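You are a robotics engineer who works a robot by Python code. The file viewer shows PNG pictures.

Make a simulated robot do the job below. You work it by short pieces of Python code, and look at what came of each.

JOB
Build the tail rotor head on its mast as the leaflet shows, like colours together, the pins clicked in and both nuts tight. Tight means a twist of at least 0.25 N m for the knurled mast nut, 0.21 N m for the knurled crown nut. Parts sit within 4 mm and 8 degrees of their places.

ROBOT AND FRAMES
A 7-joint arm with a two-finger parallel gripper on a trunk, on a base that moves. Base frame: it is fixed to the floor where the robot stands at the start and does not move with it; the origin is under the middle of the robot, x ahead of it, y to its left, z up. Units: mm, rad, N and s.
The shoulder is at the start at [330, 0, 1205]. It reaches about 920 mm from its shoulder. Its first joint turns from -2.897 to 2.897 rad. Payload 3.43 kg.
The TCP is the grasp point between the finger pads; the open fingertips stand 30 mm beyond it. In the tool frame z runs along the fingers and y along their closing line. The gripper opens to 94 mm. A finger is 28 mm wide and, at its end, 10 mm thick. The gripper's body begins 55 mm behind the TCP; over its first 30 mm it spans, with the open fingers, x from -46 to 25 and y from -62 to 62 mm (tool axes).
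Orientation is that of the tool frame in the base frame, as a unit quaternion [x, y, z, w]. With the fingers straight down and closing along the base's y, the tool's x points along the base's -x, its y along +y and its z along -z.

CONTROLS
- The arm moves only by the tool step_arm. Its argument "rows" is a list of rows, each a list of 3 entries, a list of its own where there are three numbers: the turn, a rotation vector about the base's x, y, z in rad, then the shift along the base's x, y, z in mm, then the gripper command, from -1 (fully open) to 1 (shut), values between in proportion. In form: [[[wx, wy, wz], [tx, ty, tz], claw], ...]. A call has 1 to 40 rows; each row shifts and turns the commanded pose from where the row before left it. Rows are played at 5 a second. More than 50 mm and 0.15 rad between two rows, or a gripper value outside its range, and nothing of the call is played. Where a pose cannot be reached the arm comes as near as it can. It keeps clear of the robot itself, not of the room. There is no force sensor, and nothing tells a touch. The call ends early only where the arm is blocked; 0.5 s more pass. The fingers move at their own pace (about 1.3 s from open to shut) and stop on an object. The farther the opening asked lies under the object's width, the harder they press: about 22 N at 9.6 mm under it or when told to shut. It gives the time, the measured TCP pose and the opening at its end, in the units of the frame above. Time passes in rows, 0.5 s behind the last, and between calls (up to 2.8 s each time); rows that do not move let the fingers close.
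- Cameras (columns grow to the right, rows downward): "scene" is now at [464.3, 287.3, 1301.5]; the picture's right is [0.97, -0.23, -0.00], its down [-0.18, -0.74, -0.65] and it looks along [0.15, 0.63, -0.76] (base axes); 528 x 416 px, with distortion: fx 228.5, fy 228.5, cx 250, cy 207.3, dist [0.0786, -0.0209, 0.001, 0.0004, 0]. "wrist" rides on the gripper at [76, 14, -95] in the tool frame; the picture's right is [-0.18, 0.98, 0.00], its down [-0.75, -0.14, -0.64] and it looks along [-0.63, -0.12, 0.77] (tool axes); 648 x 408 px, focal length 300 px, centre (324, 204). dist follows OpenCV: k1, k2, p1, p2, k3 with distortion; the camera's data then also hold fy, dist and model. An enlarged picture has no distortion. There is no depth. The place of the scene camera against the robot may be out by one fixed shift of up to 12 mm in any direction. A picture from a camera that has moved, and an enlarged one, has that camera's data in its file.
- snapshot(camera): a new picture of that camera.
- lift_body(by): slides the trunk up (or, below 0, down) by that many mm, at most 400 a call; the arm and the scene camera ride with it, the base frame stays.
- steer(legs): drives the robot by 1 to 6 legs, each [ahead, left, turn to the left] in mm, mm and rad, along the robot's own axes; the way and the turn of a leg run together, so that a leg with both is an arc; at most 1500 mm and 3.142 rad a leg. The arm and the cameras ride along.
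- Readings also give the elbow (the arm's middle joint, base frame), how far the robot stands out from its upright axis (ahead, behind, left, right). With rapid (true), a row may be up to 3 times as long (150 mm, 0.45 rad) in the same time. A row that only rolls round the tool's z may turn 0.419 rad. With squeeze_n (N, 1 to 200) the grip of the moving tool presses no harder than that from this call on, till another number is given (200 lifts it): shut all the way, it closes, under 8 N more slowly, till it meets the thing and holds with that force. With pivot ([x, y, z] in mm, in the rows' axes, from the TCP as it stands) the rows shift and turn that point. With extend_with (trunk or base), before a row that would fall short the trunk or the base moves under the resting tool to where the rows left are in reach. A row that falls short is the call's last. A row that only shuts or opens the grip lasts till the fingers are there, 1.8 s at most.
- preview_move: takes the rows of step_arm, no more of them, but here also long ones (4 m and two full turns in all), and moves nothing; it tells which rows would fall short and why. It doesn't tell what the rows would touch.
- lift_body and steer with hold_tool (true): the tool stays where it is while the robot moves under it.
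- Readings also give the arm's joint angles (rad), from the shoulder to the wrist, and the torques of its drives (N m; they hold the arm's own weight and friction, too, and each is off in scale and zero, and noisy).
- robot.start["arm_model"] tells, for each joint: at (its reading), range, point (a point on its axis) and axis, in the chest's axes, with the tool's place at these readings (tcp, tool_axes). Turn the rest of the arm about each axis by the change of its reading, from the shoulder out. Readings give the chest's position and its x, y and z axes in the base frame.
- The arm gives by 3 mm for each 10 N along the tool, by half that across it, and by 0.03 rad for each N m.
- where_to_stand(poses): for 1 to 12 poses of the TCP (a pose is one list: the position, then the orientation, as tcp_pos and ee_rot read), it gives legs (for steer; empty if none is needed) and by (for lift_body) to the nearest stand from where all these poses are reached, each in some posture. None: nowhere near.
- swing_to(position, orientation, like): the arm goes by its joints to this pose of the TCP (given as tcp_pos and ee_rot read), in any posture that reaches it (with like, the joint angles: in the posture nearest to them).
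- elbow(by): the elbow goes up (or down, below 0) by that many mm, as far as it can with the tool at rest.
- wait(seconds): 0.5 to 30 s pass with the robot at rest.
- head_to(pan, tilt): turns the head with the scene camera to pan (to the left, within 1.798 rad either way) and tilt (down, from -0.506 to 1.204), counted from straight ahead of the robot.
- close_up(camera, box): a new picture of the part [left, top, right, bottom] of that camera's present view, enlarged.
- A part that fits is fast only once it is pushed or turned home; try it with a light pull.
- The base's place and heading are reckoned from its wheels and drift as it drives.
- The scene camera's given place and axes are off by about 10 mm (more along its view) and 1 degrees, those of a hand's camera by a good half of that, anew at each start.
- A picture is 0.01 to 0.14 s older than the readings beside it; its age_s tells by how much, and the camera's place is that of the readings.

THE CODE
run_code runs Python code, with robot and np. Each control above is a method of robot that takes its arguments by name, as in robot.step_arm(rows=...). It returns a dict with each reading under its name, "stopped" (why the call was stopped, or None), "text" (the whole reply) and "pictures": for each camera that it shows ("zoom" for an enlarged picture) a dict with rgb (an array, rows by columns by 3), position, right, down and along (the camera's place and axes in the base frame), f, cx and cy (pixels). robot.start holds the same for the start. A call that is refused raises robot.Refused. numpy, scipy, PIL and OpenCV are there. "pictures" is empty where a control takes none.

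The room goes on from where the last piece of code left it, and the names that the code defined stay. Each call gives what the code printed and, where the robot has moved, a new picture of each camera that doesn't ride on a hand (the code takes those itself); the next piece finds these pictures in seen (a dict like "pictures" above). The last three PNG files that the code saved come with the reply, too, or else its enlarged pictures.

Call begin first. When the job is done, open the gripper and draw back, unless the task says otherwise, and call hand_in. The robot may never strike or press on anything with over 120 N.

Request:
begin()

```text
The code runs in /workdir/runs/start0.
time_s: 0.0
tcp_pos: [590.8, 283.3, 1257.0]
ee_rot: [0.0, 1.0, 0.0, 0.0]
width: 94.2
joint angles: [-1.728, 1.81, 1.063, 1.74, -1.923, -2.011, -0.155]
joint torques: [0.17, 19.34, -8.66, -2.75, -0.92, -0.05, 0.04]
elbow: [307.4, 356.9, 1312.2]
trunk travel left (down, up): [-400.0, 210.0]
robot x, y, heading: [-2.8, -1.4, -0.003]
stands out: [647.0, 450.0, 437.0, 290.0]
chest position: [330.7, 0.1, 1204.2]
chest axes: [[1.0, 0.0, -0.0001], [0.0, 1.0, -0.0001], [0.0001, 0.0001, 1.0]]
head pan, tilt: [1.335, 0.869]
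at 0 s; pictures: scene
```

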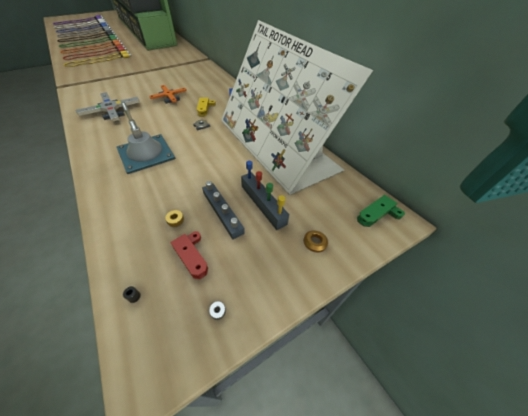

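```python
import json
from PIL import Image
print(robot.start.keys())
print(robot.start["arm_model"])
print(robot.start["text"])
def save(p,name):
    Image.fromarray(np.asarray(p['rgb']).astype(np.uint8)).save(name)
r=robot.close_up(camera="scene",box=[215,10,385,200])
p=r['pictures']['zoom']; print({k:v for k,v in p.items() if k!='rgb'}, p['rgb'].shape)
save(p,'a.png')
r=robot.close_up(camera="scene",box=[70,70,250,200]); save(r['pictures']['zoom'],'b.png')
r=robot.close_up(camera="scene",box=[110,150,420,330]); save(r['pictures']['zoom'],'c.png')
```

```text
dict_keys(['stopped', 'text', 'time_s', 'tcp_pos', 'ee_rot', 'width', 'joint angles', 'joint torques', 'elbow', 'trunk travel left (down, up)', 'robot x, y, heading', 'stands out', 'chest position', 'chest axes', 'head pan, tilt', 'pictures', 'arm_model'])
{'at': [-1.7277, 1.80991, 1.06343, 1.74009, -1.92405, -2.00992, -0.15499], 'range': [[-2.86234, 2.86234], [-1.15192, 2.16421], [-2.56563, 2.56563], [0.03491, 2.56563], [-2.86234, 2.86234], [-2.00713, 2.00713], [-3.00197, 3.00197]], 'point': [[-0.2, -0.2, 100.3], [-0.1, -0.2, 0.3], [-17.0, 106.6, 26.6], [-23.4, 356.7, 105.9], [70.7, 377.7, 162.5], [260.8, 282.7, 257.6], [260.8, 282.7, 187.6]], 'axis': [[0.0001, 0.0001, -1.0], [0.9877, 0.1562, 0.0001], [-0.1518, 0.9596, 0.237], [0.4477, 0.2805, -0.849], [0.8942, -0.1392, 0.4255], [-0.1537, -0.9881, -0.0001], [0.0004, 0.0001, -1.0]], 'slides': [False, False, False, False, False, False, False], 'tcp': [260.9, 282.7, 52.6], 'tool_axes': [[-1.0, -0.0007, -0.0004], [-0.0007, 1.0, 0.0001], [0.0004, 0.0001, -1.0]]}
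time_s: 0.0
tcp_pos: [590.8, 283.3, 1257.0]
ee_rot: [0.0, 1.0, 0.0, 0.0]
width: 94.2
joint angles: [-1.728, 1.81, 1.063, 1.74, -1.923, -2.011, -0.155]
joint torques: [0.17, 19.34, -8.66, -2.75, -0.92, -0.05, 0.04]
elbow: [307.4, 356.9, 1312.2]
trunk travel left (down, up): [-400.0, 210.0]
robot x, y, heading: [-2.8, -1.4, -0.003]
stands out: [647.0, 450.0, 437.0, 290.0]
chest position: [330.7, 0.1, 1204.2]
chest axes: [[1.0, 0.0, -0.0001], [0.0, 1.0, -0.0001], [0.0001, 0.0001, 1.0]]
head pan, tilt: [1.335, 0.869]
{'position': array([ 464.3,  287.3, 1301.5]), 'right': array([ 9.724e-01, -2.333e-01, -1.000e-04]), 'down': array([-0.1782, -0.7423, -0.646 ]), 'along': array([ 0.1507,  0.6282, -0.7634]), 'f': 525.4, 'cx': 152.6, 'cy': 434.9, 'age_s': 0.044} (419, 528, 3)
at 0 s; pictures: a.png, b.png, c.png
```

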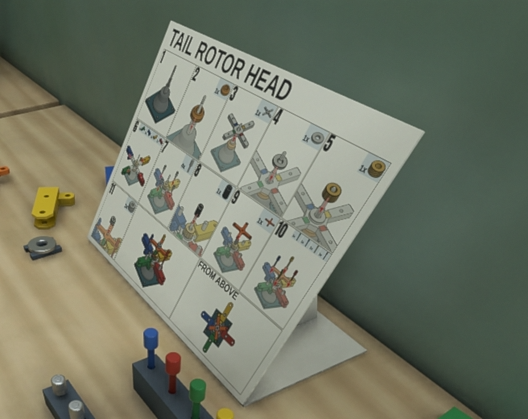

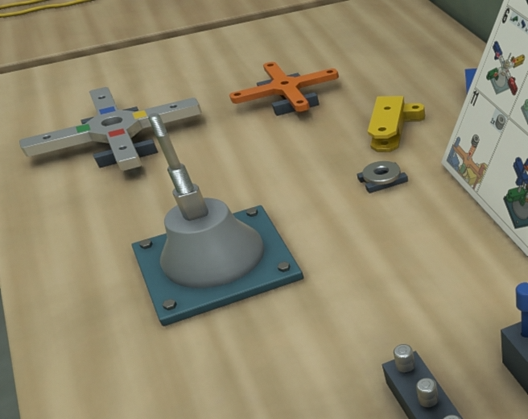

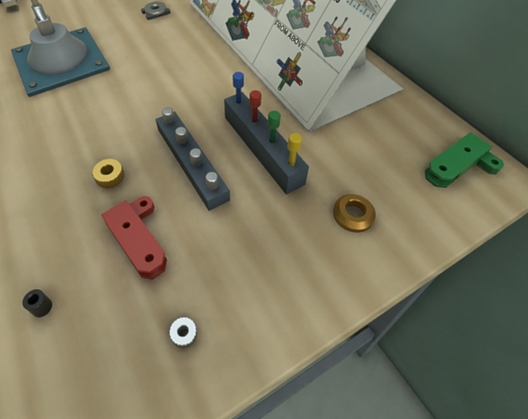

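```python
import cv2
def ray(p,u,v):
    if 'dist' in p and p.get('dist') is not None:
        K=np.array([[p.get('fx',p['f']),0,p['cx']],[0,p.get('fy',p['f']),p['cy']],[0,0,1.]])
        xy=cv2.undistortPoints(np.array([[[u,v]]],float),K,np.array(p['dist'],float))[0,0]
    else:
        xy=[(u-p['cx'])/p['f'],(v-p['cy'])/p['f']]
    d=np.array(p['along'])+xy[0]*np.array(p['right'])+xy[1]*np.array(p['down'])
    return np.array(p['position'],float),d/np.linalg.norm(d)
def onz(p,u,v,z):
    o,d=ray(p,u,v); return o+d*(z-o[2])/d[2]
S0=robot.start['pictures']['scene']
print({k:v for k,v in S0.items() if k!='rgb'})
ims=[]
PP=[]
for pan,tilt in [(1.75,0.5),(1.0,0.5),(0.2,0.6),(-0.9,0.6),(1.75,1.15),(0.6,1.15)]:
    r=robot.head_to(pan=pan,tilt=tilt)
    p=robot.snapshot(camera='scene')['pictures']['scene']
    PP.append(p); print(pan,tilt,p['position'])
    ims.append(p['rgb'])
Image.fromarray(np.vstack([np.hstack(ims[:3]),np.hstack(ims[3:])]).astype(np.uint8)).save('a.png')
```

```text
{'position': array([ 464.3,  287.3, 1301.5]), 'right': array([ 9.724e-01, -2.333e-01, -1.000e-04]), 'down': array([-0.1782, -0.7423, -0.646 ]), 'along': array([ 0.1507,  0.6282, -0.7634]), 'f': 228.5, 'cx': 250.0, 'cy': 207.3, 'fy': 228.5, 'dist': array([ 0.0786, -0.0209,  0.001 ,  0.0004,  0.    ]), 'model': 'radial', 'age_s': 0.044}
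1.75 0.5 [ 421.7  308.1 1340.6]
1.0 0.5 [ 504.3  291.7 1340.7]
0.2 0.6 [ 550.8  217.2 1329.3]
-0.9 0.6 [ 511.1  108.3 1329.4]
1.75 1.15 [ 429.5  264.8 1278.1]
0.6 1.15 [ 500.6  235.3 1278.1]
at 13 s; pictures: scene, a.png
```

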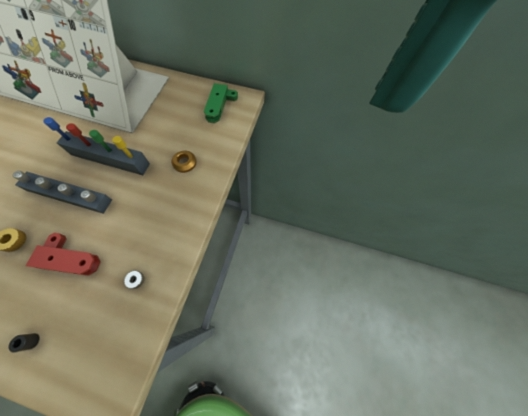

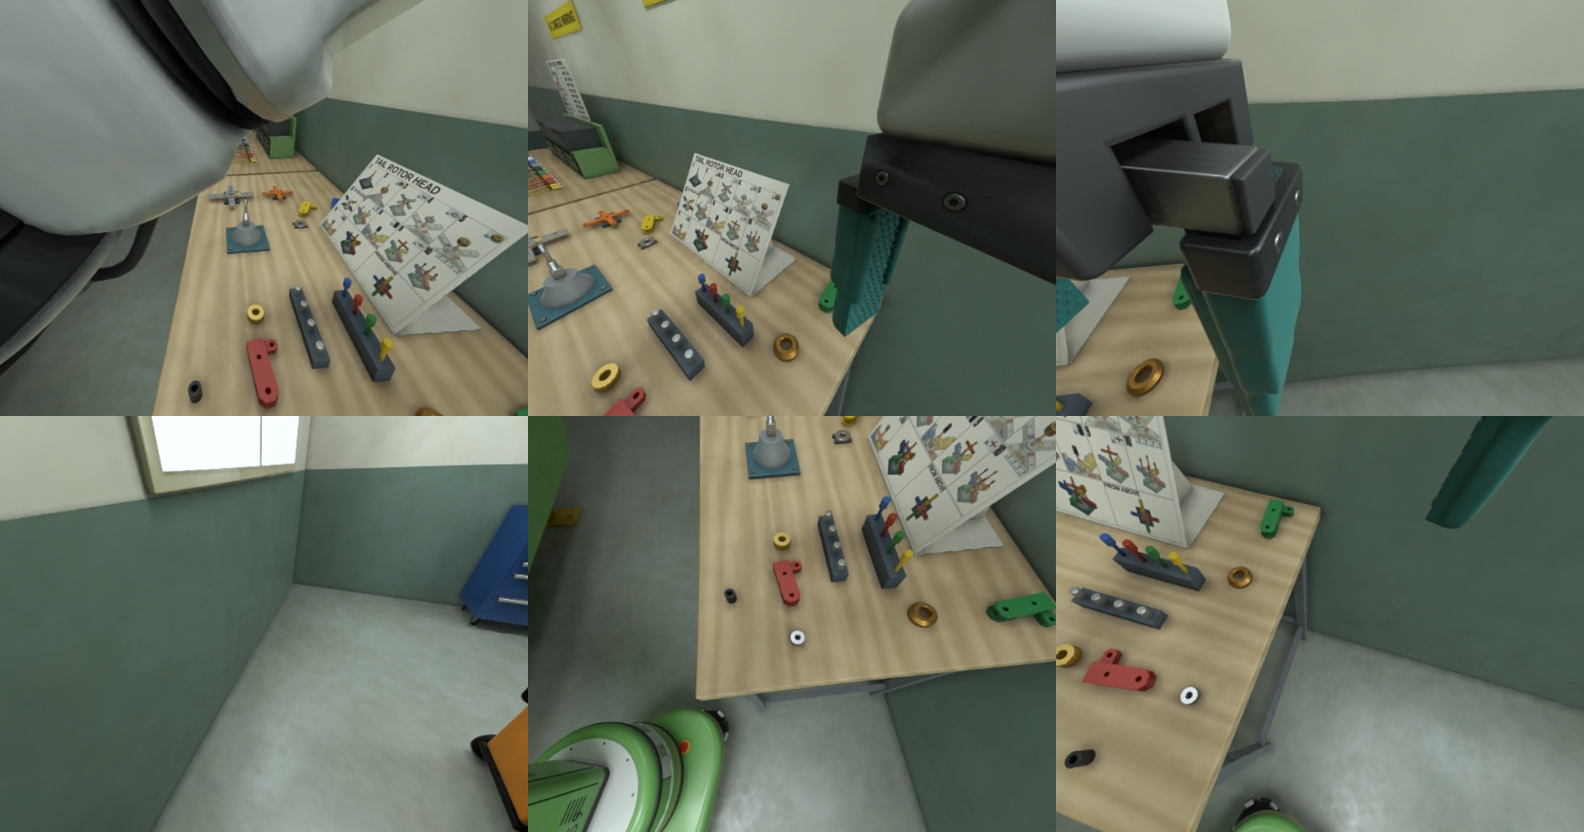

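```python
def tri(obs):
    A=np.zeros((3,3));b=np.zeros(3);R=[]
    for p,u,v in obs:
        o,d=ray(p,u,v);M=np.eye(3)-np.outer(d,d);A+=M;b+=M@o;R.append((o,M))
    X=np.linalg.solve(A,b)
    return X,[round(float(np.linalg.norm(M@(X-o))),2) for o,M in R]
print(tri([(S0,217,310),(PP[4],269,221),(PP[5],133,279)]))
print(tri([(S0,316,241),(PP[4],394,198),(PP[5],184,161),(PP[1],258,347),(PP[2],90,377)]))
w=robot.snapshot(camera='wrist')['pictures']['wrist']; print({k:v for k,v in w.items() if k!='rgb'})
save(w,'a.png'); W0=w
```

```text
(array([437.03382262, 415.36074502, 894.05999196]), [2.08, 1.2, 1.32])
(array([666.69132458, 515.92268768, 869.16857034]), [0.85, 1.56, 5.16, 2.86, 2.54])
{'position': array([ 515.5,  298.1, 1352.5]), 'right': array([1.850e-01, 9.827e-01, 7.000e-04]), 'down': array([ 0.7534, -0.1423,  0.6419]), 'along': array([ 0.631 , -0.1182, -0.7667]), 'f': 300.5, 'cx': 324.0, 'cy': 204.0, 'age_s': 0.036}
at 13 s; pictures: a.png
```

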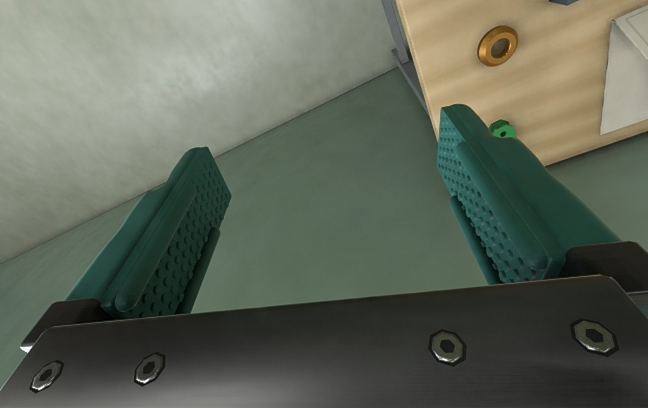

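```python
print(tri([(S0,316,241),(PP[4],394,198),(PP[5],184,161),(W0,497,46)]))
Z=862
for n,(u,v) in dict(mast=(146,154),hub=(108,107),spider=(168,94),yellow=(205,106),washer=(201,124),blue=(230,93),mnut=(174,217),red=(190,255),spacer=(131,294),cnut=(217,310),pins=(223,210),links=(265,205),cone=(316,241),green=(380,211),leafL=(222,122),leafR=(291,195),corner=(437,229),edge1=(110,415),edge2=(57,87),edge3=(210,59)).items():
    print(n,onz(S0,u,v,Z).round())
print(onz(PP[4],169,282,Z))
print('wall',onz(PP[4],358,280,0),onz(PP[4],404,415,0),onz(PP[3],293,168,0),onz(PP[3],153,415,0))
print('floor things',onz(PP[4],50,100,0),onz(PP[4],20,100,0),onz(PP[4],0,115,0),onz(PP[3],475,330,0),onz(PP[3],470,200,0))
```

```text
(array([664.91967547, 517.87308413, 870.85571034]), [3.59, 4.14, 3.83, 7.51])
mast [290. 932. 862.]
hub [ 143. 1261.  862.]
spider [ 363. 1331.  862.]
yellow [ 501. 1198.  862.]
washer [ 472. 1070.  862.]
blue [ 617. 1287.  862.]
mnut [366. 662. 862.]
red [396. 550. 862.]
spacer [285. 495. 862.]
cnut [437. 427. 862.]
pins [484. 656. 862.]
links [590. 648. 862.]
cone [671. 519. 862.]
green [856. 564. 862.]
leafL [ 547. 1067.  862.]
leafR [666. 665. 862.]
corner [945. 489. 862.]
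edge1 [276. 330. 862.]
edge2 [ -77. 1475.  862.]
edge3 [ 585. 1693.  862.]
[284.3425178  285.55676357 862.        ]
wall [959.83869989 519.60642482   0.        ] [1126.94894151   12.80360715    0.        ] [ 1854.43763456 -2535.81918881     0.        ] [1061.19004484   90.1854545     0.        ]
floor things [-1264.24010011  1412.94936299     0.        ] [-1463.80561953  1369.17931747     0.        ] [-1513.8640852   1211.67658143     0.        ] [  -16.30078314 -1248.72400735     0.        ] [ 3.41028618e+01 -2.93261978e+03  2.27373675e-13]
at 13 s; pictures: none, as the robot has not moved
```

```python
ims=[];PB=[]
for pan,tilt in [(1.798,0.85),(-1.798,0.85),(-1.798,0.3),(1.798,1.2)]:
    r=robot.head_to(pan=pan,tilt=tilt)
    p=robot.snapshot(camera='scene')['pictures']['scene']
    PB.append(p); ims.append(p['rgb'])
Image.fromarray(np.vstack([np.hstack(ims[:2]),np.hstack(ims[2:])]).astype(np.uint8)).save('a.png')
for u,v in [(0,0),(0,200),(0,415)]: print(onz(PB[0],u,v,0).round(),onz(PB[3],u,v,0).round(),onz(PB[1],527,v,0).round())
```

```text
[-8288.  7278.     0.] [-2138.  2081.     0.] [-8989. -6713.     0.]
[-1647.  1059.     0.] [-1089.   464.     0.] [-1825.  -628.     0.]
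[-574.   83.    0.] [-496. -404.    0.] [-678.  329.    0.]
at 23 s; pictures: scene, a.png
```

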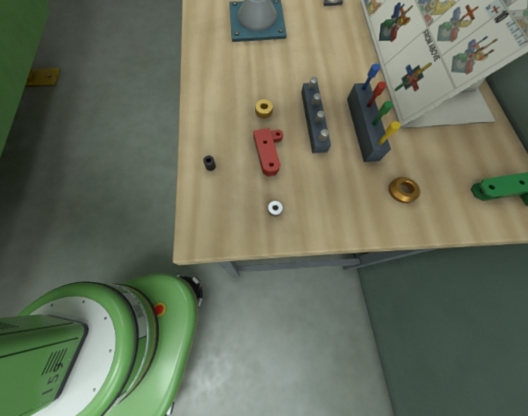

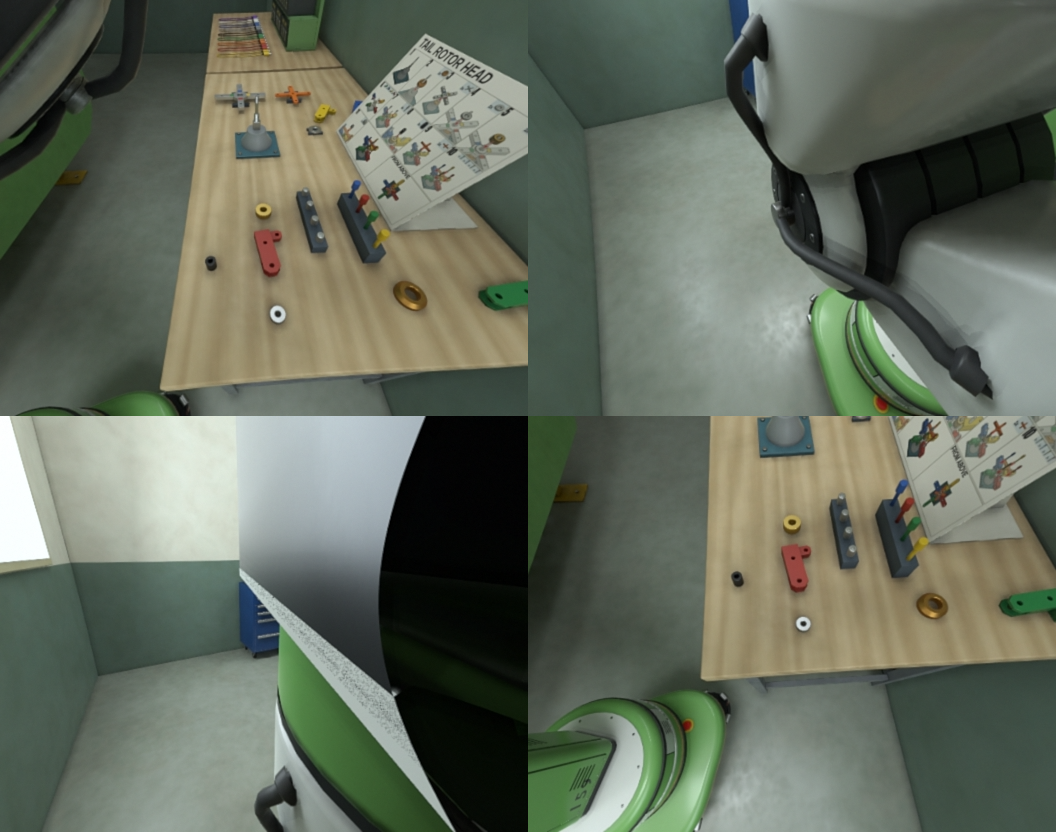

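```python
print(onz(PB[3],0,170,0),onz(PB[3],45,0,0), onz(PB[3],200,290,100))
e1=onz(PB[3],174,262,865);e2=onz(PB[0],206,72,865);e3=onz(PB[0],161,389,865);print(e1,e2,e3,np.arctan2(-(e2-e3)[0],(e2-e3)[1]))
robot.head_to(pan=1.2,tilt=1.1)
r=robot.steer(legs=[[-230,-30,0]]);print(r['text'])
r=robot.steer(legs=[[0,0,0.295]]);print(r['text'])
```

```text
[-1204.29947392   638.21062738     0.        ] [-1782.63599447  2172.89603508     0.        ] [186.80474421 237.24452759 100.        ]
[285.4520928  285.05924441 865.        ] [ -86.4013785  1496.51258883  865.        ] [286.67924345 289.35145015 865.        ] 0.29974437818616045
time_s: 29.9
tcp_pos: [485.8, 269.1, 1257.1]
ee_rot: [-0.001, 1.0, 0.0, 0.0]
width: 94.2
joint angles: [-1.728, 1.81, 1.063, 1.74, -1.923, -2.011, -0.155]
joint torques: [0.21, 19.51, -8.56, -2.78, -0.95, -0.04, -0.02]
elbow: [203.2, 344.3, 1309.9]
trunk travel left (down, up): [-400.0, 210.0]
robot x, y, heading: [-107.0, -13.2, 0.004]
stands out: [647.0, 450.0, 437.0, 300.0]
chest position: [225.5, -11.5, 1204.8]
chest axes: [[1.0, 0.0008, -0.0001], [-0.0008, 1.0, -0.0001], [0.0001, 0.0001, 1.0]]
head pan, tilt: [1.201, 1.1]
stopped in leg 1: the robot was blocked (the scanner: something stands in the base's way); the commanded pose is now the measured one
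time_s: 31.3
tcp_pos: [376.5, 432.0, 1257.6]
ee_rot: [-0.15, 0.989, -0.001, 0.0]
width: 94.2
joint angles: [-1.728, 1.81, 1.063, 1.74, -1.925, -2.011, -0.155]
joint torques: [0.54, 20.11, -8.81, -2.54, -0.89, -0.06, -0.03]
elbow: [82.9, 419.6, 1310.6]
trunk travel left (down, up): [-400.0, 210.0]
robot x, y, heading: [-104.1, -13.0, 0.296]
stands out: [647.0, 450.0, 437.0, 309.0]
chest position: [209.7, 84.4, 1205.2]
chest axes: [[0.9555, 0.295, -0.0001], [-0.295, 0.9555, -0.0002], [0.0, 0.0002, 1.0]]
head pan, tilt: [1.201, 1.1]
at 31 s; pictures: scene
```

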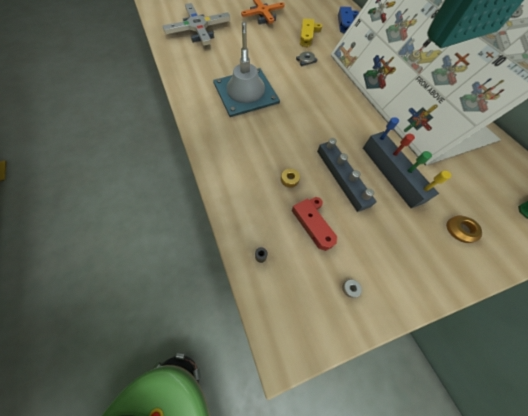

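```python
robot.head_to(pan=1.798,tilt=1.2)
p=robot.snapshot(camera='scene')['pictures']['scene']; save(p,'a.png')
for u,v in [(0,0),(0,200),(0,300),(0,415)]: print(onz(p,u,v,0).round())
r=robot.steer(legs=[[0,250,0]]);print(r['text'])
```

```text
[-2772.  1349.     0.]
[-1285.   110.     0.]
[-839. -246.    0.]
[-461. -543.    0.]
time_s: 34.8
tcp_pos: [304.5, 665.7, 1256.5]
ee_rot: [-0.148, 0.989, -0.001, -0.001]
width: 94.2
joint angles: [-1.728, 1.81, 1.063, 1.74, -1.925, -2.011, -0.155]
joint torques: [0.16, 19.98, -9.17, -2.65, -0.92, 0.02, 0.0]
elbow: [10.1, 656.2, 1309.0]
trunk travel left (down, up): [-400.0, 210.0]
robot x, y, heading: [-182.2, 219.6, 0.295]
stands out: [647.0, 450.0, 437.0, 303.0]
chest position: [136.5, 318.7, 1203.9]
chest axes: [[0.9567, 0.2911, -0.0001], [-0.2911, 0.9567, -0.0003], [0.0, 0.0003, 1.0]]
head pan, tilt: [1.799, 1.199]
at 35 s; pictures: scene, a.png
```

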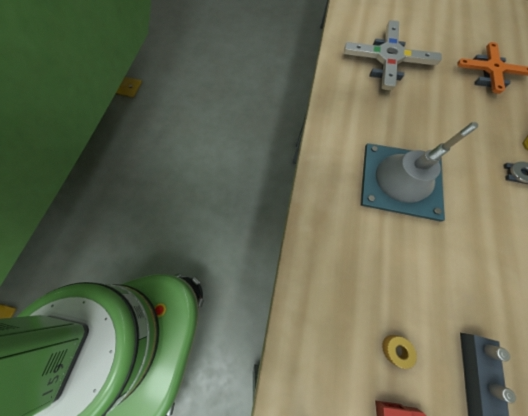

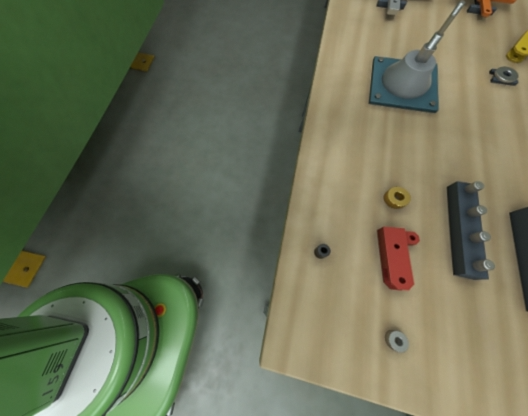

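```python
print(onz(p,45,255,0).round(),onz(p,154,57,0).round())
r=robot.steer(legs=[[0,300,0]]);print(r['text'])
robot.head_to(pan=0,tilt=0.6)
```

```text
[-828.    9.    0.] [-1287.  1492.     0.]
time_s: 37.2
tcp_pos: [221.4, 945.8, 1256.1]
ee_rot: [-0.147, 0.989, 0.0, 0.0]
width: 94.2
joint angles: [-1.728, 1.81, 1.063, 1.74, -1.925, -2.011, -0.155]
joint torques: [0.12, 19.65, -9.04, -2.49, -0.93, -0.04, 0.01]
elbow: [-72.0, 934.0, 1309.8]
trunk travel left (down, up): [-400.0, 210.0]
robot x, y, heading: [-262.8, 503.7, 0.295]
stands out: [647.0, 450.0, 437.0, 308.0]
chest position: [53.0, 599.4, 1204.2]
chest axes: [[0.9569, 0.2904, -0.0001], [-0.2904, 0.9569, -0.0003], [0.0, 0.0004, 1.0]]
head pan, tilt: [1.799, 1.199]
at 39 s; pictures: scene
```

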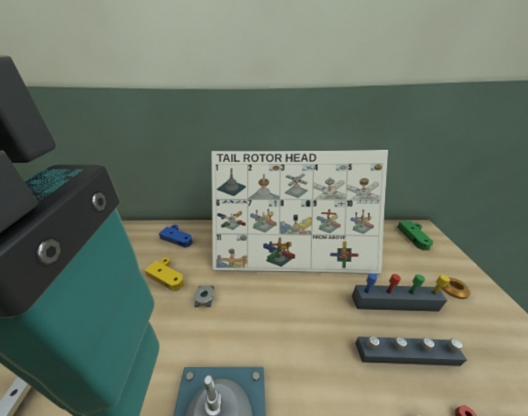

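```python
def zoom(cam,box):
    return robot.close_up(camera=cam,box=[float(x) for x in box])['pictures']['zoom']
def grid(ims,nc,name,sc=1):
    h=max(i.shape[0] for i in ims);w=max(i.shape[1] for i in ims)
    nr=(len(ims)+nc-1)//nc
    G=np.zeros((nr*h,nc*w,3),np.uint8)
    for k,i in enumerate(ims):
        G[(k//nc)*h:(k//nc)*h+i.shape[0],(k%nc)*w:(k%nc)*w+i.shape[1]]=i
    if sc!=1: G=cv2.resize(G,None,fx=sc,fy=sc,interpolation=cv2.INTER_CUBIC)
    Image.fromarray(G).save(name)
z=[zoom('scene',b)['rgb'] for b in ([210,150,298,219],[300,150,388,219],[210,200,298,272],[300,200,388,272])]
grid(z,2,'a.png',1.5)
```

```text
at 39 s; pictures: a.png
```

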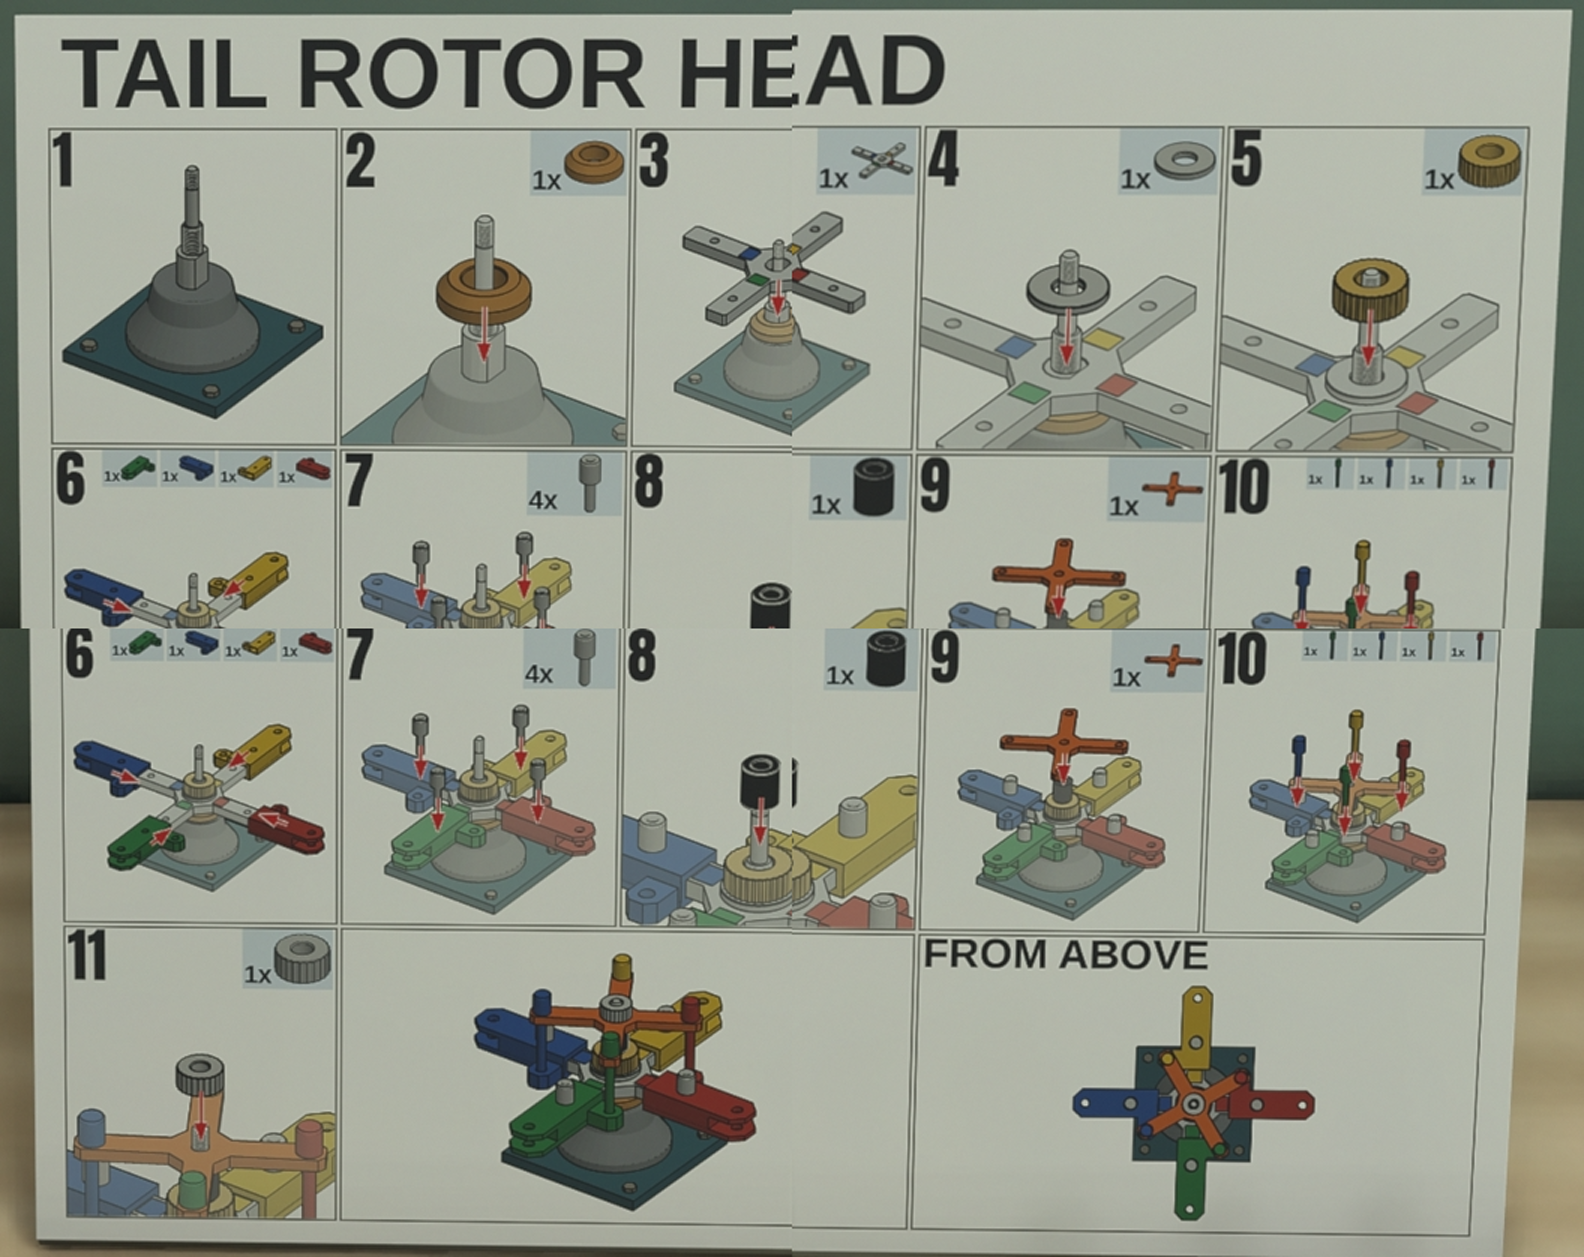

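```python
import time
from scipy.spatial.transform import Rotation as Rot
from scipy.optimize import least_squares
AM=robot.start['arm_model']
def fk(q,full=False):
    T=np.eye(4);pts=[]
    for i in range(7):
        a=np.array(AM['axis'][i]);a=a/np.linalg.norm(a);p=np.array(AM['point'][i])
        pts.append(T[:3,:3]@p+T[:3,3])
        R=Rot.from_rotvec(a*(q[i]-AM['at'][i])).as_matrix()
        M=np.eye(4);M[:3,:3]=R;M[:3,3]=p-R@p;T=T@M
    P=T[:3,:3]@np.array(AM['tcp'])+T[:3,3];R=T[:3,:3]@np.array(AM['tool_axes']).T
    return (P,R,np.array(pts)) if full else (P,R)
print(fk(np.zeros(7),True))
z=[zoom('scene',b)['rgb'] for b in ([262,232,310,270],[320,232,368,270],[213,200,261,238],[245,162,293,200])]
grid(z,2,'a.png',1.5)
```

```text
(array([-2.51634512e-01, -6.47281895e+01, -9.04719669e+02]), array([[-1.00000031e+00, -9.96170430e-06,  1.48982203e-04],
       [-9.97002745e-06,  1.00000023e+00,  2.12445784e-04],
       [-1.48914360e-04,  2.12724337e-04, -1.00000005e+00]]), array([[-2.00000000e-01, -2.00000000e-01,  1.00300000e+02],
       [-2.13940618e-01, -2.77331818e-01,  2.99980873e-01],
       [-2.69757573e-01, -2.57258276e-01, -1.10981358e+02],
       [ 3.72772405e+01, -1.84896978e-01, -3.70730618e+02],
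       [-2.64351469e-01, -1.38282049e-01, -4.76039671e+02],
       [-3.01575014e-01, -6.47469891e+01, -6.99719651e+02],
       [-3.17737782e-01, -6.47433380e+01, -7.69719649e+02]]))
at 39 s; pictures: a.png
```

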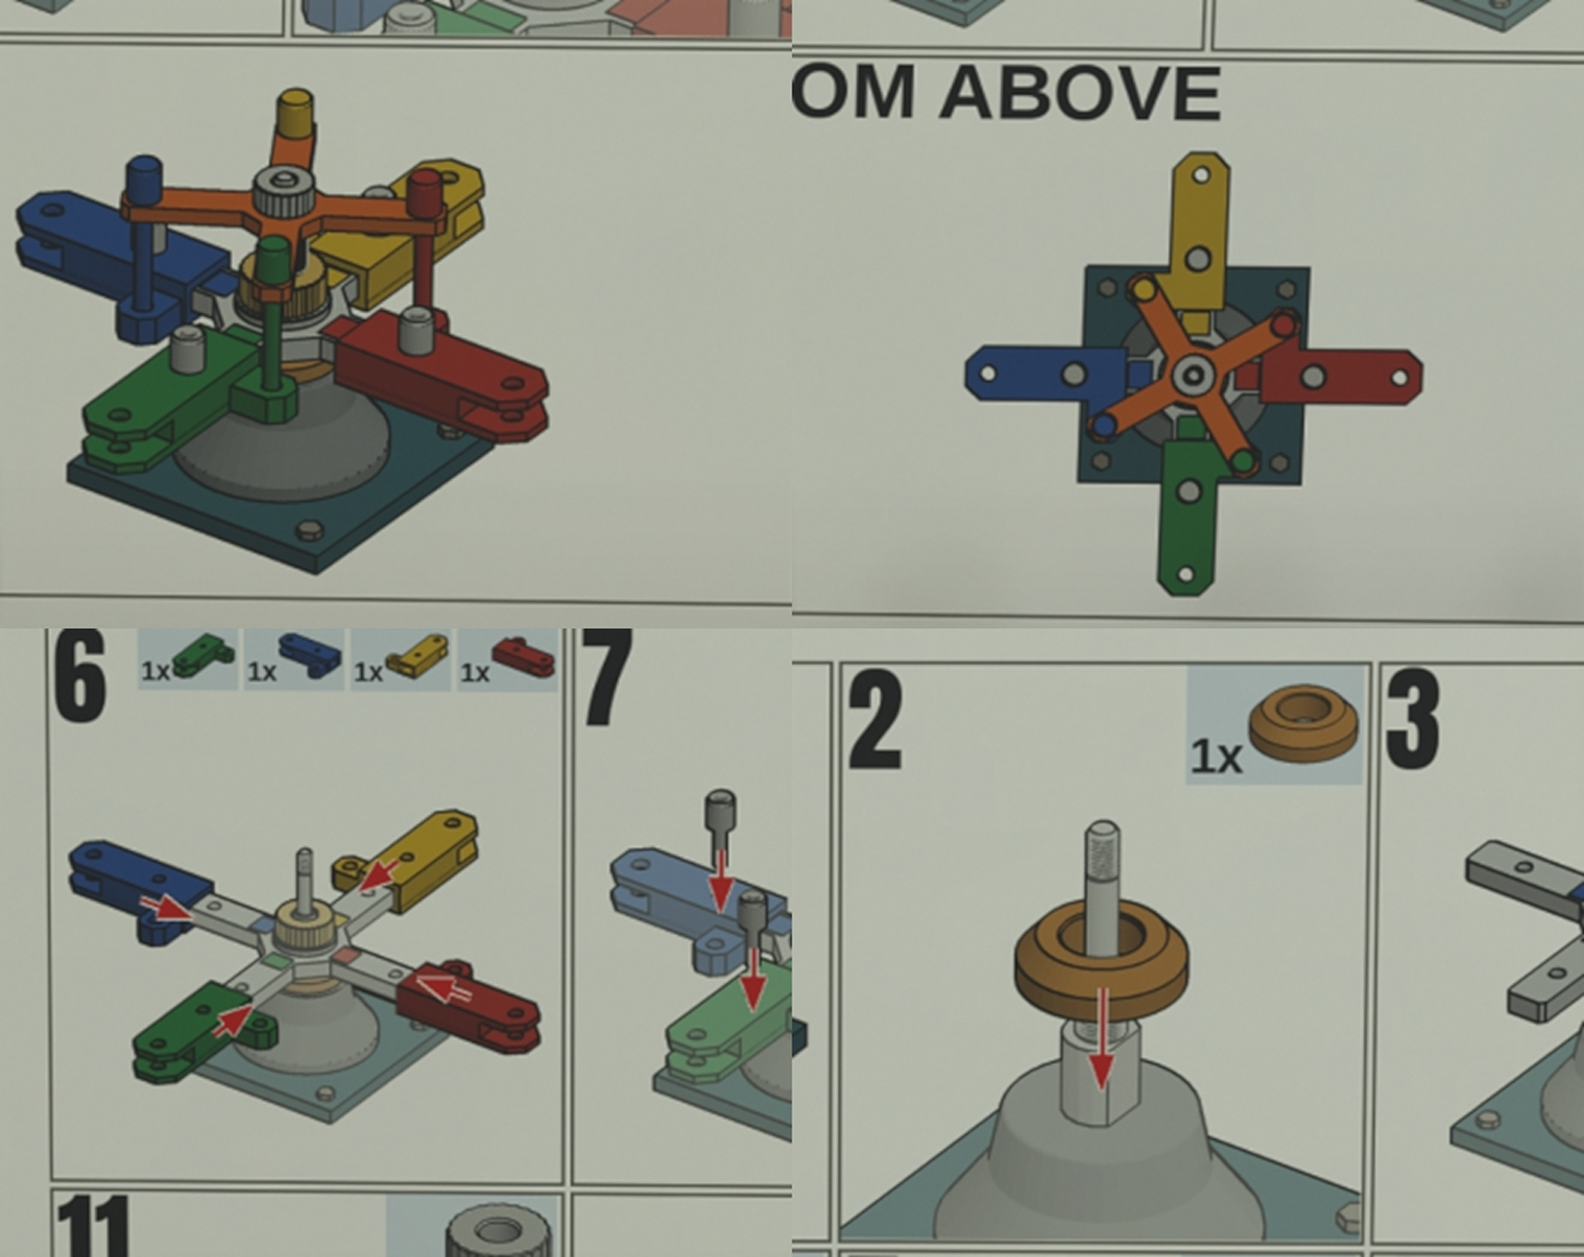

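```python
LO=np.array(AM['range'])[:,0];HI=np.array(AM['range'])[:,1]
class F: pass
F.o=np.array([284.,286.,0]);F.psi=0.2975
def Rz(a): return Rot.from_rotvec([0,0,a]).as_matrix()
def Ry(a): return Rot.from_rotvec([0,a,0]).as_matrix()
def Rx(a): return Rot.from_rotvec([a,0,0]).as_matrix()
R0=np.diag([-1.,1,-1])
def t2b(p): return Rz(F.psi)@np.array(p,float)+F.o
def b2t(p): return Rz(-F.psi)@(np.array(p,float)-F.o)
def Rt(yaw=0,tilt=0): # table-frame tool orientation; tilt>0: fingers point back to the camera side
    return Rz(yaw)@Ry(tilt)@R0
class S: pass
def upd(r):
    S.r=r; S.pb=np.array(r['tcp_pos'],float); S.Rb=Rot.from_quat(r['ee_rot']).as_matrix()
    S.q=np.array(r['joint angles']); S.tau=np.array(r['joint torques']); S.w=r['width']
    S.chest=np.array(r['chest position']); S.cR=np.array(r['chest axes']).T
    return r
r=upd(robot.wait(seconds=0.5)); print(r['tcp_pos'],r['ee_rot'],r['joint angles'])
print(b2t(S.pb),b2t(S.chest), S.chest+S.cR@fk(S.q)[0]-S.pb)
def ik(pt,R,q0,chest=None,wq=0.02):
    chest=S.chest if chest is None else chest
    P=S.cR.T@(t2b(pt)-chest);RR=S.cR.T@Rz(F.psi)@R
    def f(q):
        p,r=fk(q)
        return np.r_[(p-P)/100,Rot.from_matrix(r@RR.T).as_rotvec()*2,wq*(q-q0)]
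    s=least_squares(f,np.clip(q0,LO+.01,HI-.01),bounds=(LO,HI))
    return s.x,np.linalg.norm(s.fun[:6])*100
for dz in (0,100,200):
  for q0 in ([0,0.3,0,1.3,0,-1.5,0],[0.7,1.0,-1.2,1.5,1,-1.5,0],[0.7,1.4,-2,1.5,1,-1,0],[0,0.3,0,1.3,0,1.5,0]):
    q,e=ik([193,616,1000],Rt(),np.array(q0,float),S.chest+[0,0,dz]); print(dz,q.round(2),round(e,1),b2t(S.chest+[0,0,dz]+S.cR@fk(q,True)[2][3]).round())
```

```text
[221.8, 945.1, 1256.5] [-0.147, 0.989, 0.001, 0.0] [-1.728, 1.81, 1.063, 1.74, -1.925, -2.011, -0.155]
[ 133.7349082   648.37999995 1256.5       ] [-128.21293832  366.79566852 1203.9       ] [-0.61307422  0.09646875  0.15899049]
0 [-1.58  1.18  1.23  1.94 -1.3  -2.01 -0.24] 0.1 [ -94.  715. 1075.]
0 [ 0.3   1.18 -1.33  2.34  1.43 -2.01  1.96] 0.1 [ 213.  300. 1071.]
0 [ 0.33  1.8  -1.7   2.34  1.65 -1.31  1.98] 0.1 [ 226.  283. 1285.]
0 [ 0.32  1.89 -1.75  2.34  1.68 -1.23  1.97] 0.1 [ 220.  290. 1313.]
100 [-1.64  0.91  1.28  1.93 -0.99 -2.01 -0.06] 0.1 [-111.  668. 1085.]
100 [ 0.36  0.92 -1.52  2.28  1.08 -2.01  1.79] 0.1 [ 163.  296. 1082.]
100 [ 0.35  1.38 -1.79  2.29  1.29 -1.54  1.96] 0.1 [ 224.  274. 1227.]
100 [ 0.32  1.55 -1.88  2.29  1.34 -1.36  2.  ] 0.1 [ 234.  283. 1283.]
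200 [ 0.42  0.58 -1.57  2.1   0.65 -2.01  1.46] 0.1 [  71.  317. 1093.]
200 [ 0.42  0.58 -1.57  2.1   0.65 -2.01  1.46] 0.1 [  71.  317. 1093.]
200 [ 0.42  0.98 -1.84  2.14  0.94 -1.69  1.76] 0.1 [ 161.  275. 1188.]
200 [ 0.42  0.58 -1.57  2.1   0.65 -2.01  1.46] 0.1 [  71.  317. 1093.]
at 40 s; pictures: scene
```

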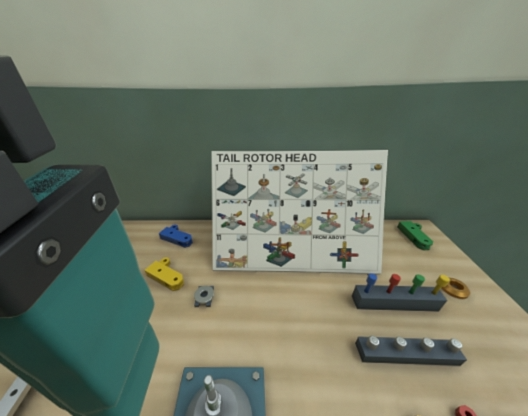

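```python
upd(robot.lift_body(by=200)); print(b2t(S.pb),S.chest)
tgt=[280,420,1330]
q,e=ik(tgt,Rt(),np.array([0.3,1.6,-1.7,2.2,1.5,-1.4,1.9]));print(q,e)
def quat(R): return Rot.from_matrix(Rz(F.psi)@R).as_quat().tolist()
r=upd(robot.swing_to(position=t2b(tgt).tolist(),orientation=quat(Rt()),like=q.tolist()));print(r['text'])
robot.head_to(pan=0,tilt=0.9)
```

```text
[ 132.77883589  648.67313089 1456.4       ] [  54.2  599.4 1403.9]
[ 0.86260153  1.74405045 -1.25500818  2.24365014  1.90517626 -1.70290217
  1.42816101] 0.02026030672557459
Traceback (most recent call last):
  File "code12", line 6, in <module>
    r=upd(robot.swing_to(position=t2b(tgt).tolist(),orientation=quat(Rt()),like=q.tolist()));print(r['text'])
          ~~~~~~~~~~~~~~^^^^^^^^^^^^^^^^^^^^^^^^^^^^^^^^^^^^^^^^^^^^^^^^^^^^^^^^^^^^^^^^^^^
Refused: it found no way there; nothing moved
at 43 s; pictures: scene
```

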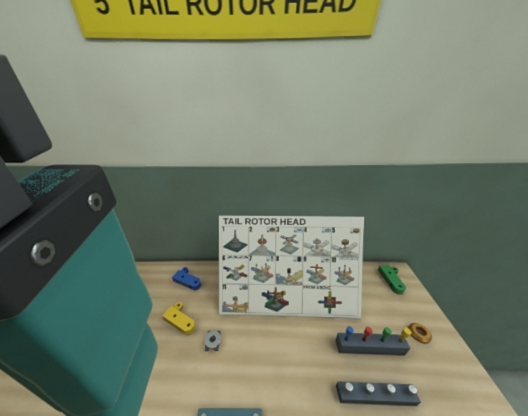

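```python
S.cp=S.pb.copy();S.cRb=S.Rb.copy();S.g=-1.0   # commanded pose (base frame), grip
def sync(): S.cp=S.pb.copy();S.cRb=S.Rb.copy()
def pos(): return b2t(S.pb)
def ori(): return Rz(-F.psi)@S.Rb
def mkrows(p0,R0_,p1,R1,g,step=40,rstep=0.12):
    d=p1-p0;w=Rot.from_matrix(R1@R0_.T).as_rotvec()
    n=max(1,int(np.ceil(max(np.linalg.norm(d)/step,np.linalg.norm(w)/rstep)-1e-9)))
    return [[(w/n).tolist(),(d/n).tolist(),float(g)] for _ in range(n)]
def play(rows,**k):
    for i in range(0,len(rows),40):
        rr=rows[i:i+40]
        r=upd(robot.step_arm(rows=rr,**k))
        for w,t,g in rr:
            S.cp=S.cp+np.array(t);S.cRb=Rot.from_rotvec(w).as_matrix()@S.cRb;S.g=g
        if r['stopped']:
            print('STOPPED',r['stopped']);sync();return False
    return True
def prev(p,R):
    rows=mkrows(S.cp,S.cRb,t2b(p),Rz(F.psi)@R,S.g)
    return robot.preview_move(rows=rows)['text']
print(prev([200,620,1180],Rt()))
print(prev([250,400,1180],Rt()))
print(prev([330,620,1400],Rt()))
```

```text
would fall short: row 5, 6, 7, 8 (row 5: the arm would meet the robot's body; short by 9.0 mm and 0.0 rad; another posture of the arm reaches the last pose; with extend_with the robot looks for a place from which the rows are in reach)
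would fall short: row 3, 4, 5, 6, 7, 8, 9, 10 (row 3: the arm would meet the robot's body; short by 10.0 mm and 0.0 rad; another posture of the arm reaches the last pose; with extend_with the robot looks for a place from which the rows are in reach)
would fall short: row 2, 3, 4, 5, 6 (row 2: the arm would meet the robot's body; short by 23.0 mm and 0.0 rad; another posture of the arm reaches the last pose; with extend_with the robot looks for a place from which the rows are in reach)
at 43 s; pictures: scene
```

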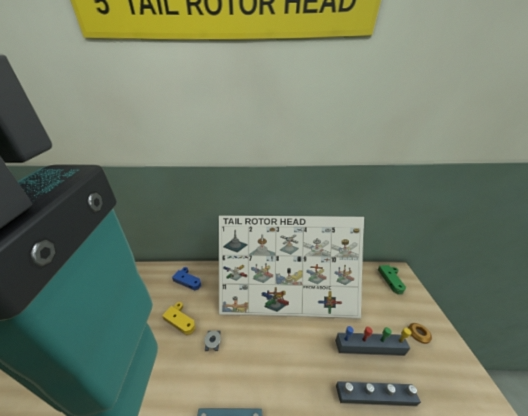

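```python
def prevpath(wps):
    rows=[];p=S.cp;R=S.cRb
    for q,RR in wps:
        rows+=mkrows(p,R,t2b(q),Rz(F.psi)@RR,S.g,step=150,rstep=0.5);p=t2b(q);R=Rz(F.psi)@RR
    return robot.preview_move(rows=rows)['text']
print(prevpath([([100,850,1400],Rt())]))
print(prevpath([([100,850,1400],Rt()),([100,850,1130],Rt())]))
print(prevpath([([100,850,1400],Rt()),([100,850,1130],Rt()),([250,620,1130],Rt())]))
print(prevpath([([100,850,1400],Rt()),([100,850,1130],Rt()),([250,620,1130],Rt()),([250,300,1130],Rt())]))
```

```text
every row is in reach
every row is in reach
every row is in reach
every row is in reach
at 43 s; pictures: scene
```

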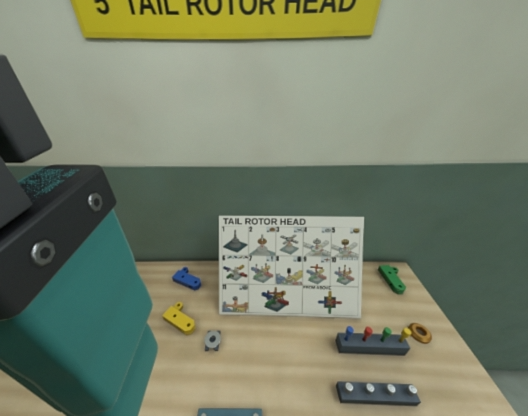

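```python
def go(p=None,R=None,g=None,step=40,rstep=0.12,**k):
    p1=S.cp if p is None else t2b(p); R1=S.cRb if R is None else Rz(F.psi)@R
    return play(mkrows(S.cp,S.cRb,p1,R1,S.g if g is None else g,step,rstep),**k)
def st():
    e=Rot.from_matrix(S.Rb@S.cRb.T).as_rotvec()
    print('pos',pos().round(2),'err',(Rz(-F.psi)@(S.pb-S.cp)).round(2),(Rz(-F.psi)@e).round(4),'w',S.w,'q',S.q.round(2),'elbow',b2t(S.r['elbow']).round(),'chest',b2t(S.chest).round())
def snap(cam='wrist'):
    r=robot.snapshot(camera=cam);p=r['pictures'][cam];p['pb']=S.pb.copy();p['Rb']=S.Rb.copy();return p
go([100,850,1400],Rt());st()
go([100,850,1150],Rt());st()
w=snap();save(w,'a.png')
go([230,620,1150],Rt());st()
w=snap();save(w,'b.png')
```

```text
pos [ 101.05  849.49 1400.3 ] err [ 1.05 -0.51  0.3 ] [ 0.     -0.     -0.0024] w 94.2 q [-1.84  1.83  1.35  1.27 -1.76 -1.86  0.51] elbow [-184.  721. 1505.] chest [-128.  366. 1405.]
pos [ 100.39  853.15 1150.4 ] err [0.39 3.15 0.4 ] [ 0.002  -0.0003 -0.0024] w 94.2 q [-1.88  1.52  1.62  1.42 -1.53 -1.52  0.46] elbow [-206.  732. 1376.] chest [-128.  367. 1396.]
pos [ 232.85  619.25 1150.1 ] err [ 2.85 -0.75  0.1 ] [ 0.002  -0.0003 -0.0024] w 94.2 q [-1.54  1.46  1.61  1.8  -1.46 -1.56 -0.27] elbow [ -77.  734. 1363.] chest [-129.  366. 1405.]
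at 49 s; pictures: scene, a.png, b.png
```

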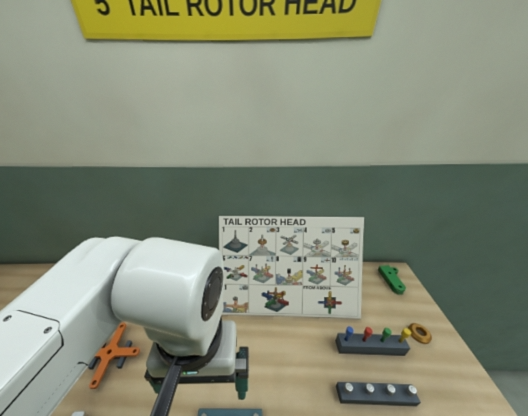

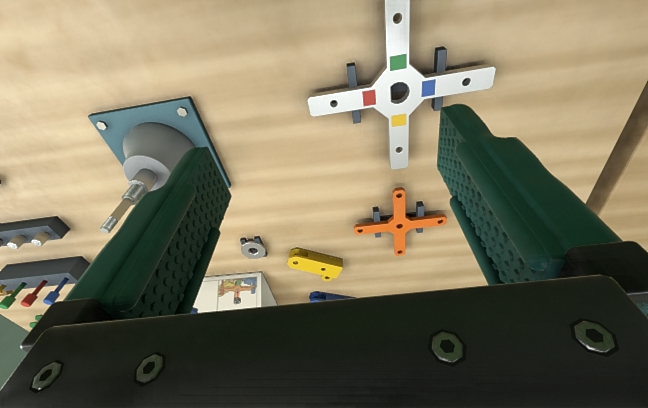

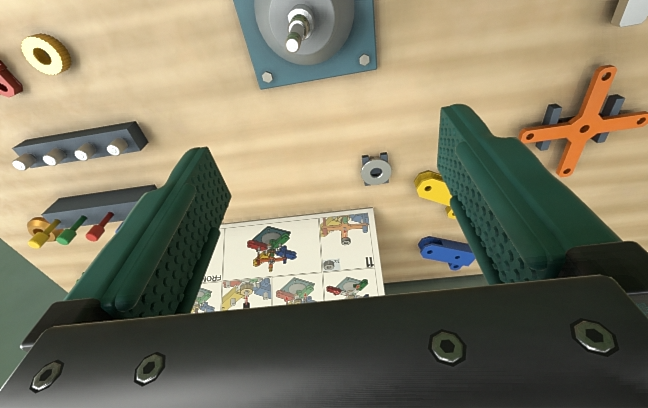

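```python
upd(robot.wait(seconds=1));st()
go([280,480,1200],Rt());st()
tgt=[280,400,1200]
q,e=ik(tgt,Rt(),np.array([0.6,1.3,-1.7,2.2,1.3,-1.6,1.6]));print(q,e)
try:
    r=upd(robot.swing_to(position=t2b(tgt).tolist(),orientation=quat(Rt()),like=q.tolist()));sync();st()
except robot.Refused as e: print(e)
```

```text
pos [ 234.08  620.54 1148.9 ] err [ 4.08  0.54 -1.1 ] [ 0.      0.     -0.0024] w 94.2 q [-1.54  1.46  1.61  1.8  -1.46 -1.56 -0.27] elbow [ -77.  734. 1364.] chest [-129.  366. 1405.]
pos [ 280.08  480.93 1199.3 ] err [ 0.08  0.93 -0.7 ] [ 0.0037 -0.0026 -0.0004] w 94.2 q [-1.21  1.42  1.43  1.87 -1.46 -1.75 -0.64] elbow [  36.  693. 1352.] chest [-129.  367. 1403.]
[ 0.91808506  1.4454656  -1.49309001  2.32785991  1.53225863 -1.71285802
  1.39956841] 0.010585758408076197
it found no way there; nothing moved
at 51 s; pictures: scene
```

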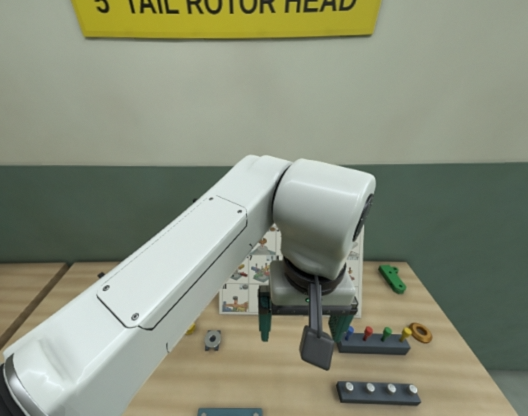

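```python
def fkt(q):
    P,R,pts=fk(np.array(q,float),True)
    return b2t(S.chest+S.cR@P),Rz(-F.psi)@S.cR@R,np.array([b2t(S.chest+S.cR@x) for x in pts])
print(fkt(S.q)[0]-pos())
seq=[S.q,[-0.4,0.8,1.0,1.9,-0.8,-1.9,-0.5],[0.4,0.5,0,1.9,0,-1.9,0.2],[0.8,0.8,-1.0,2.0,0.8,-1.9,0.9],[0.9,1.4,-1.5,2.2,1.5,-1.7,1.4]]
for q in seq:
    P,R,pts=fkt(q);print(P.round(),R[:,2].round(2),'elbow',pts[3].round(),'wrist',pts[5].round())
```

```text
[ 0.73432828 -0.82583799  1.56179447]
[ 281.  480. 1201.] [-0.  0. -1.] elbow [  38.  697. 1351.] wrist [ 281.  480. 1406.]
[ 298.  140. 1136.] [ 0.19 -0.23 -0.95] elbow [ 142.  446. 1159.] wrist [ 258.  187. 1332.]
[ 360.   89. 1133.] [ 0.44 -0.19 -0.88] elbow [  65.  284. 1096.] wrist [ 270.  127. 1313.]
[ 417.  320. 1168.] [ 0.34  0.16 -0.93] elbow [  88.  187. 1159.] wrist [ 349.  288. 1358.]
[ 314.  393. 1184.] [-0.02  0.03 -1.  ] elbow [ 127.  103. 1343.] wrist [ 317.  386. 1389.]
at 51 s; pictures: none, as the robot has not moved
```

```python
def swq(q):
    P,R,pts=fkt(q)
    try:
        upd(robot.swing_to(position=t2b(P).tolist(),orientation=quat(R),like=[float(x) for x in q]));sync();st();print(S.r['stopped']);return True
    except robot.Refused as e: print(e);return False
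go([280,250,1200],Rt());st()
for q in [[-0.4,0.8,1.0,1.9,-0.8,-1.9,-0.5],[0.4,0.5,0,1.95,0,-1.9,0.2],[0.9,0.8,-0.9,2.1,0.8,-1.9,0.9],[0.95,1.4,-1.5,2.25,1.5,-1.7,1.4]]:
    if not swq(q): break
```

```text
pos [ 281.81  252.9  1200.8 ] err [1.81 2.9  0.8 ] [ 0.004  -0.0006 -0.0004] w 94.2 q [-0.67  1.46  1.48  1.87 -1.49 -1.7  -1.19] elbow [ 182.  566. 1368.] chest [-128.  366. 1405.]
pos [ 299.83  138.7  1138.9 ] err [0. 0. 0.] [0. 0. 0.] w 94.2 q [-0.41  0.84  1.04  1.89 -0.83 -1.88 -0.54] elbow [ 150.  453. 1170.] chest [-128.  366. 1403.]
None
pos [ 358.31   88.25 1150.1 ] err [0. 0. 0.] [0. 0. 0.] w 94.2 q [-0.29  0.91  1.06  1.83 -0.57 -1.71 -0.45] elbow [ 174.  421. 1188.] chest [-128.  367. 1403.]
None
pos [ 406.24  257.53 1219.6 ] err [0. 0. 0.] [0. 0. 0.] w 94.2 q [ 1.08  0.97 -1.16  2.12  0.95 -1.71  1.04] elbow [  48.  106. 1207.] chest [-128.  366. 1405.]
None
pos [ 301.54  379.69 1188.  ] err [0. 0. 0.] [0. 0. 0.] w 94.2 q [ 0.95  1.36 -1.48  2.25  1.48 -1.74  1.4 ] elbow [ 116.   92. 1333.] chest [-128.  366. 1406.]
None
at 62 s; pictures: scene
```

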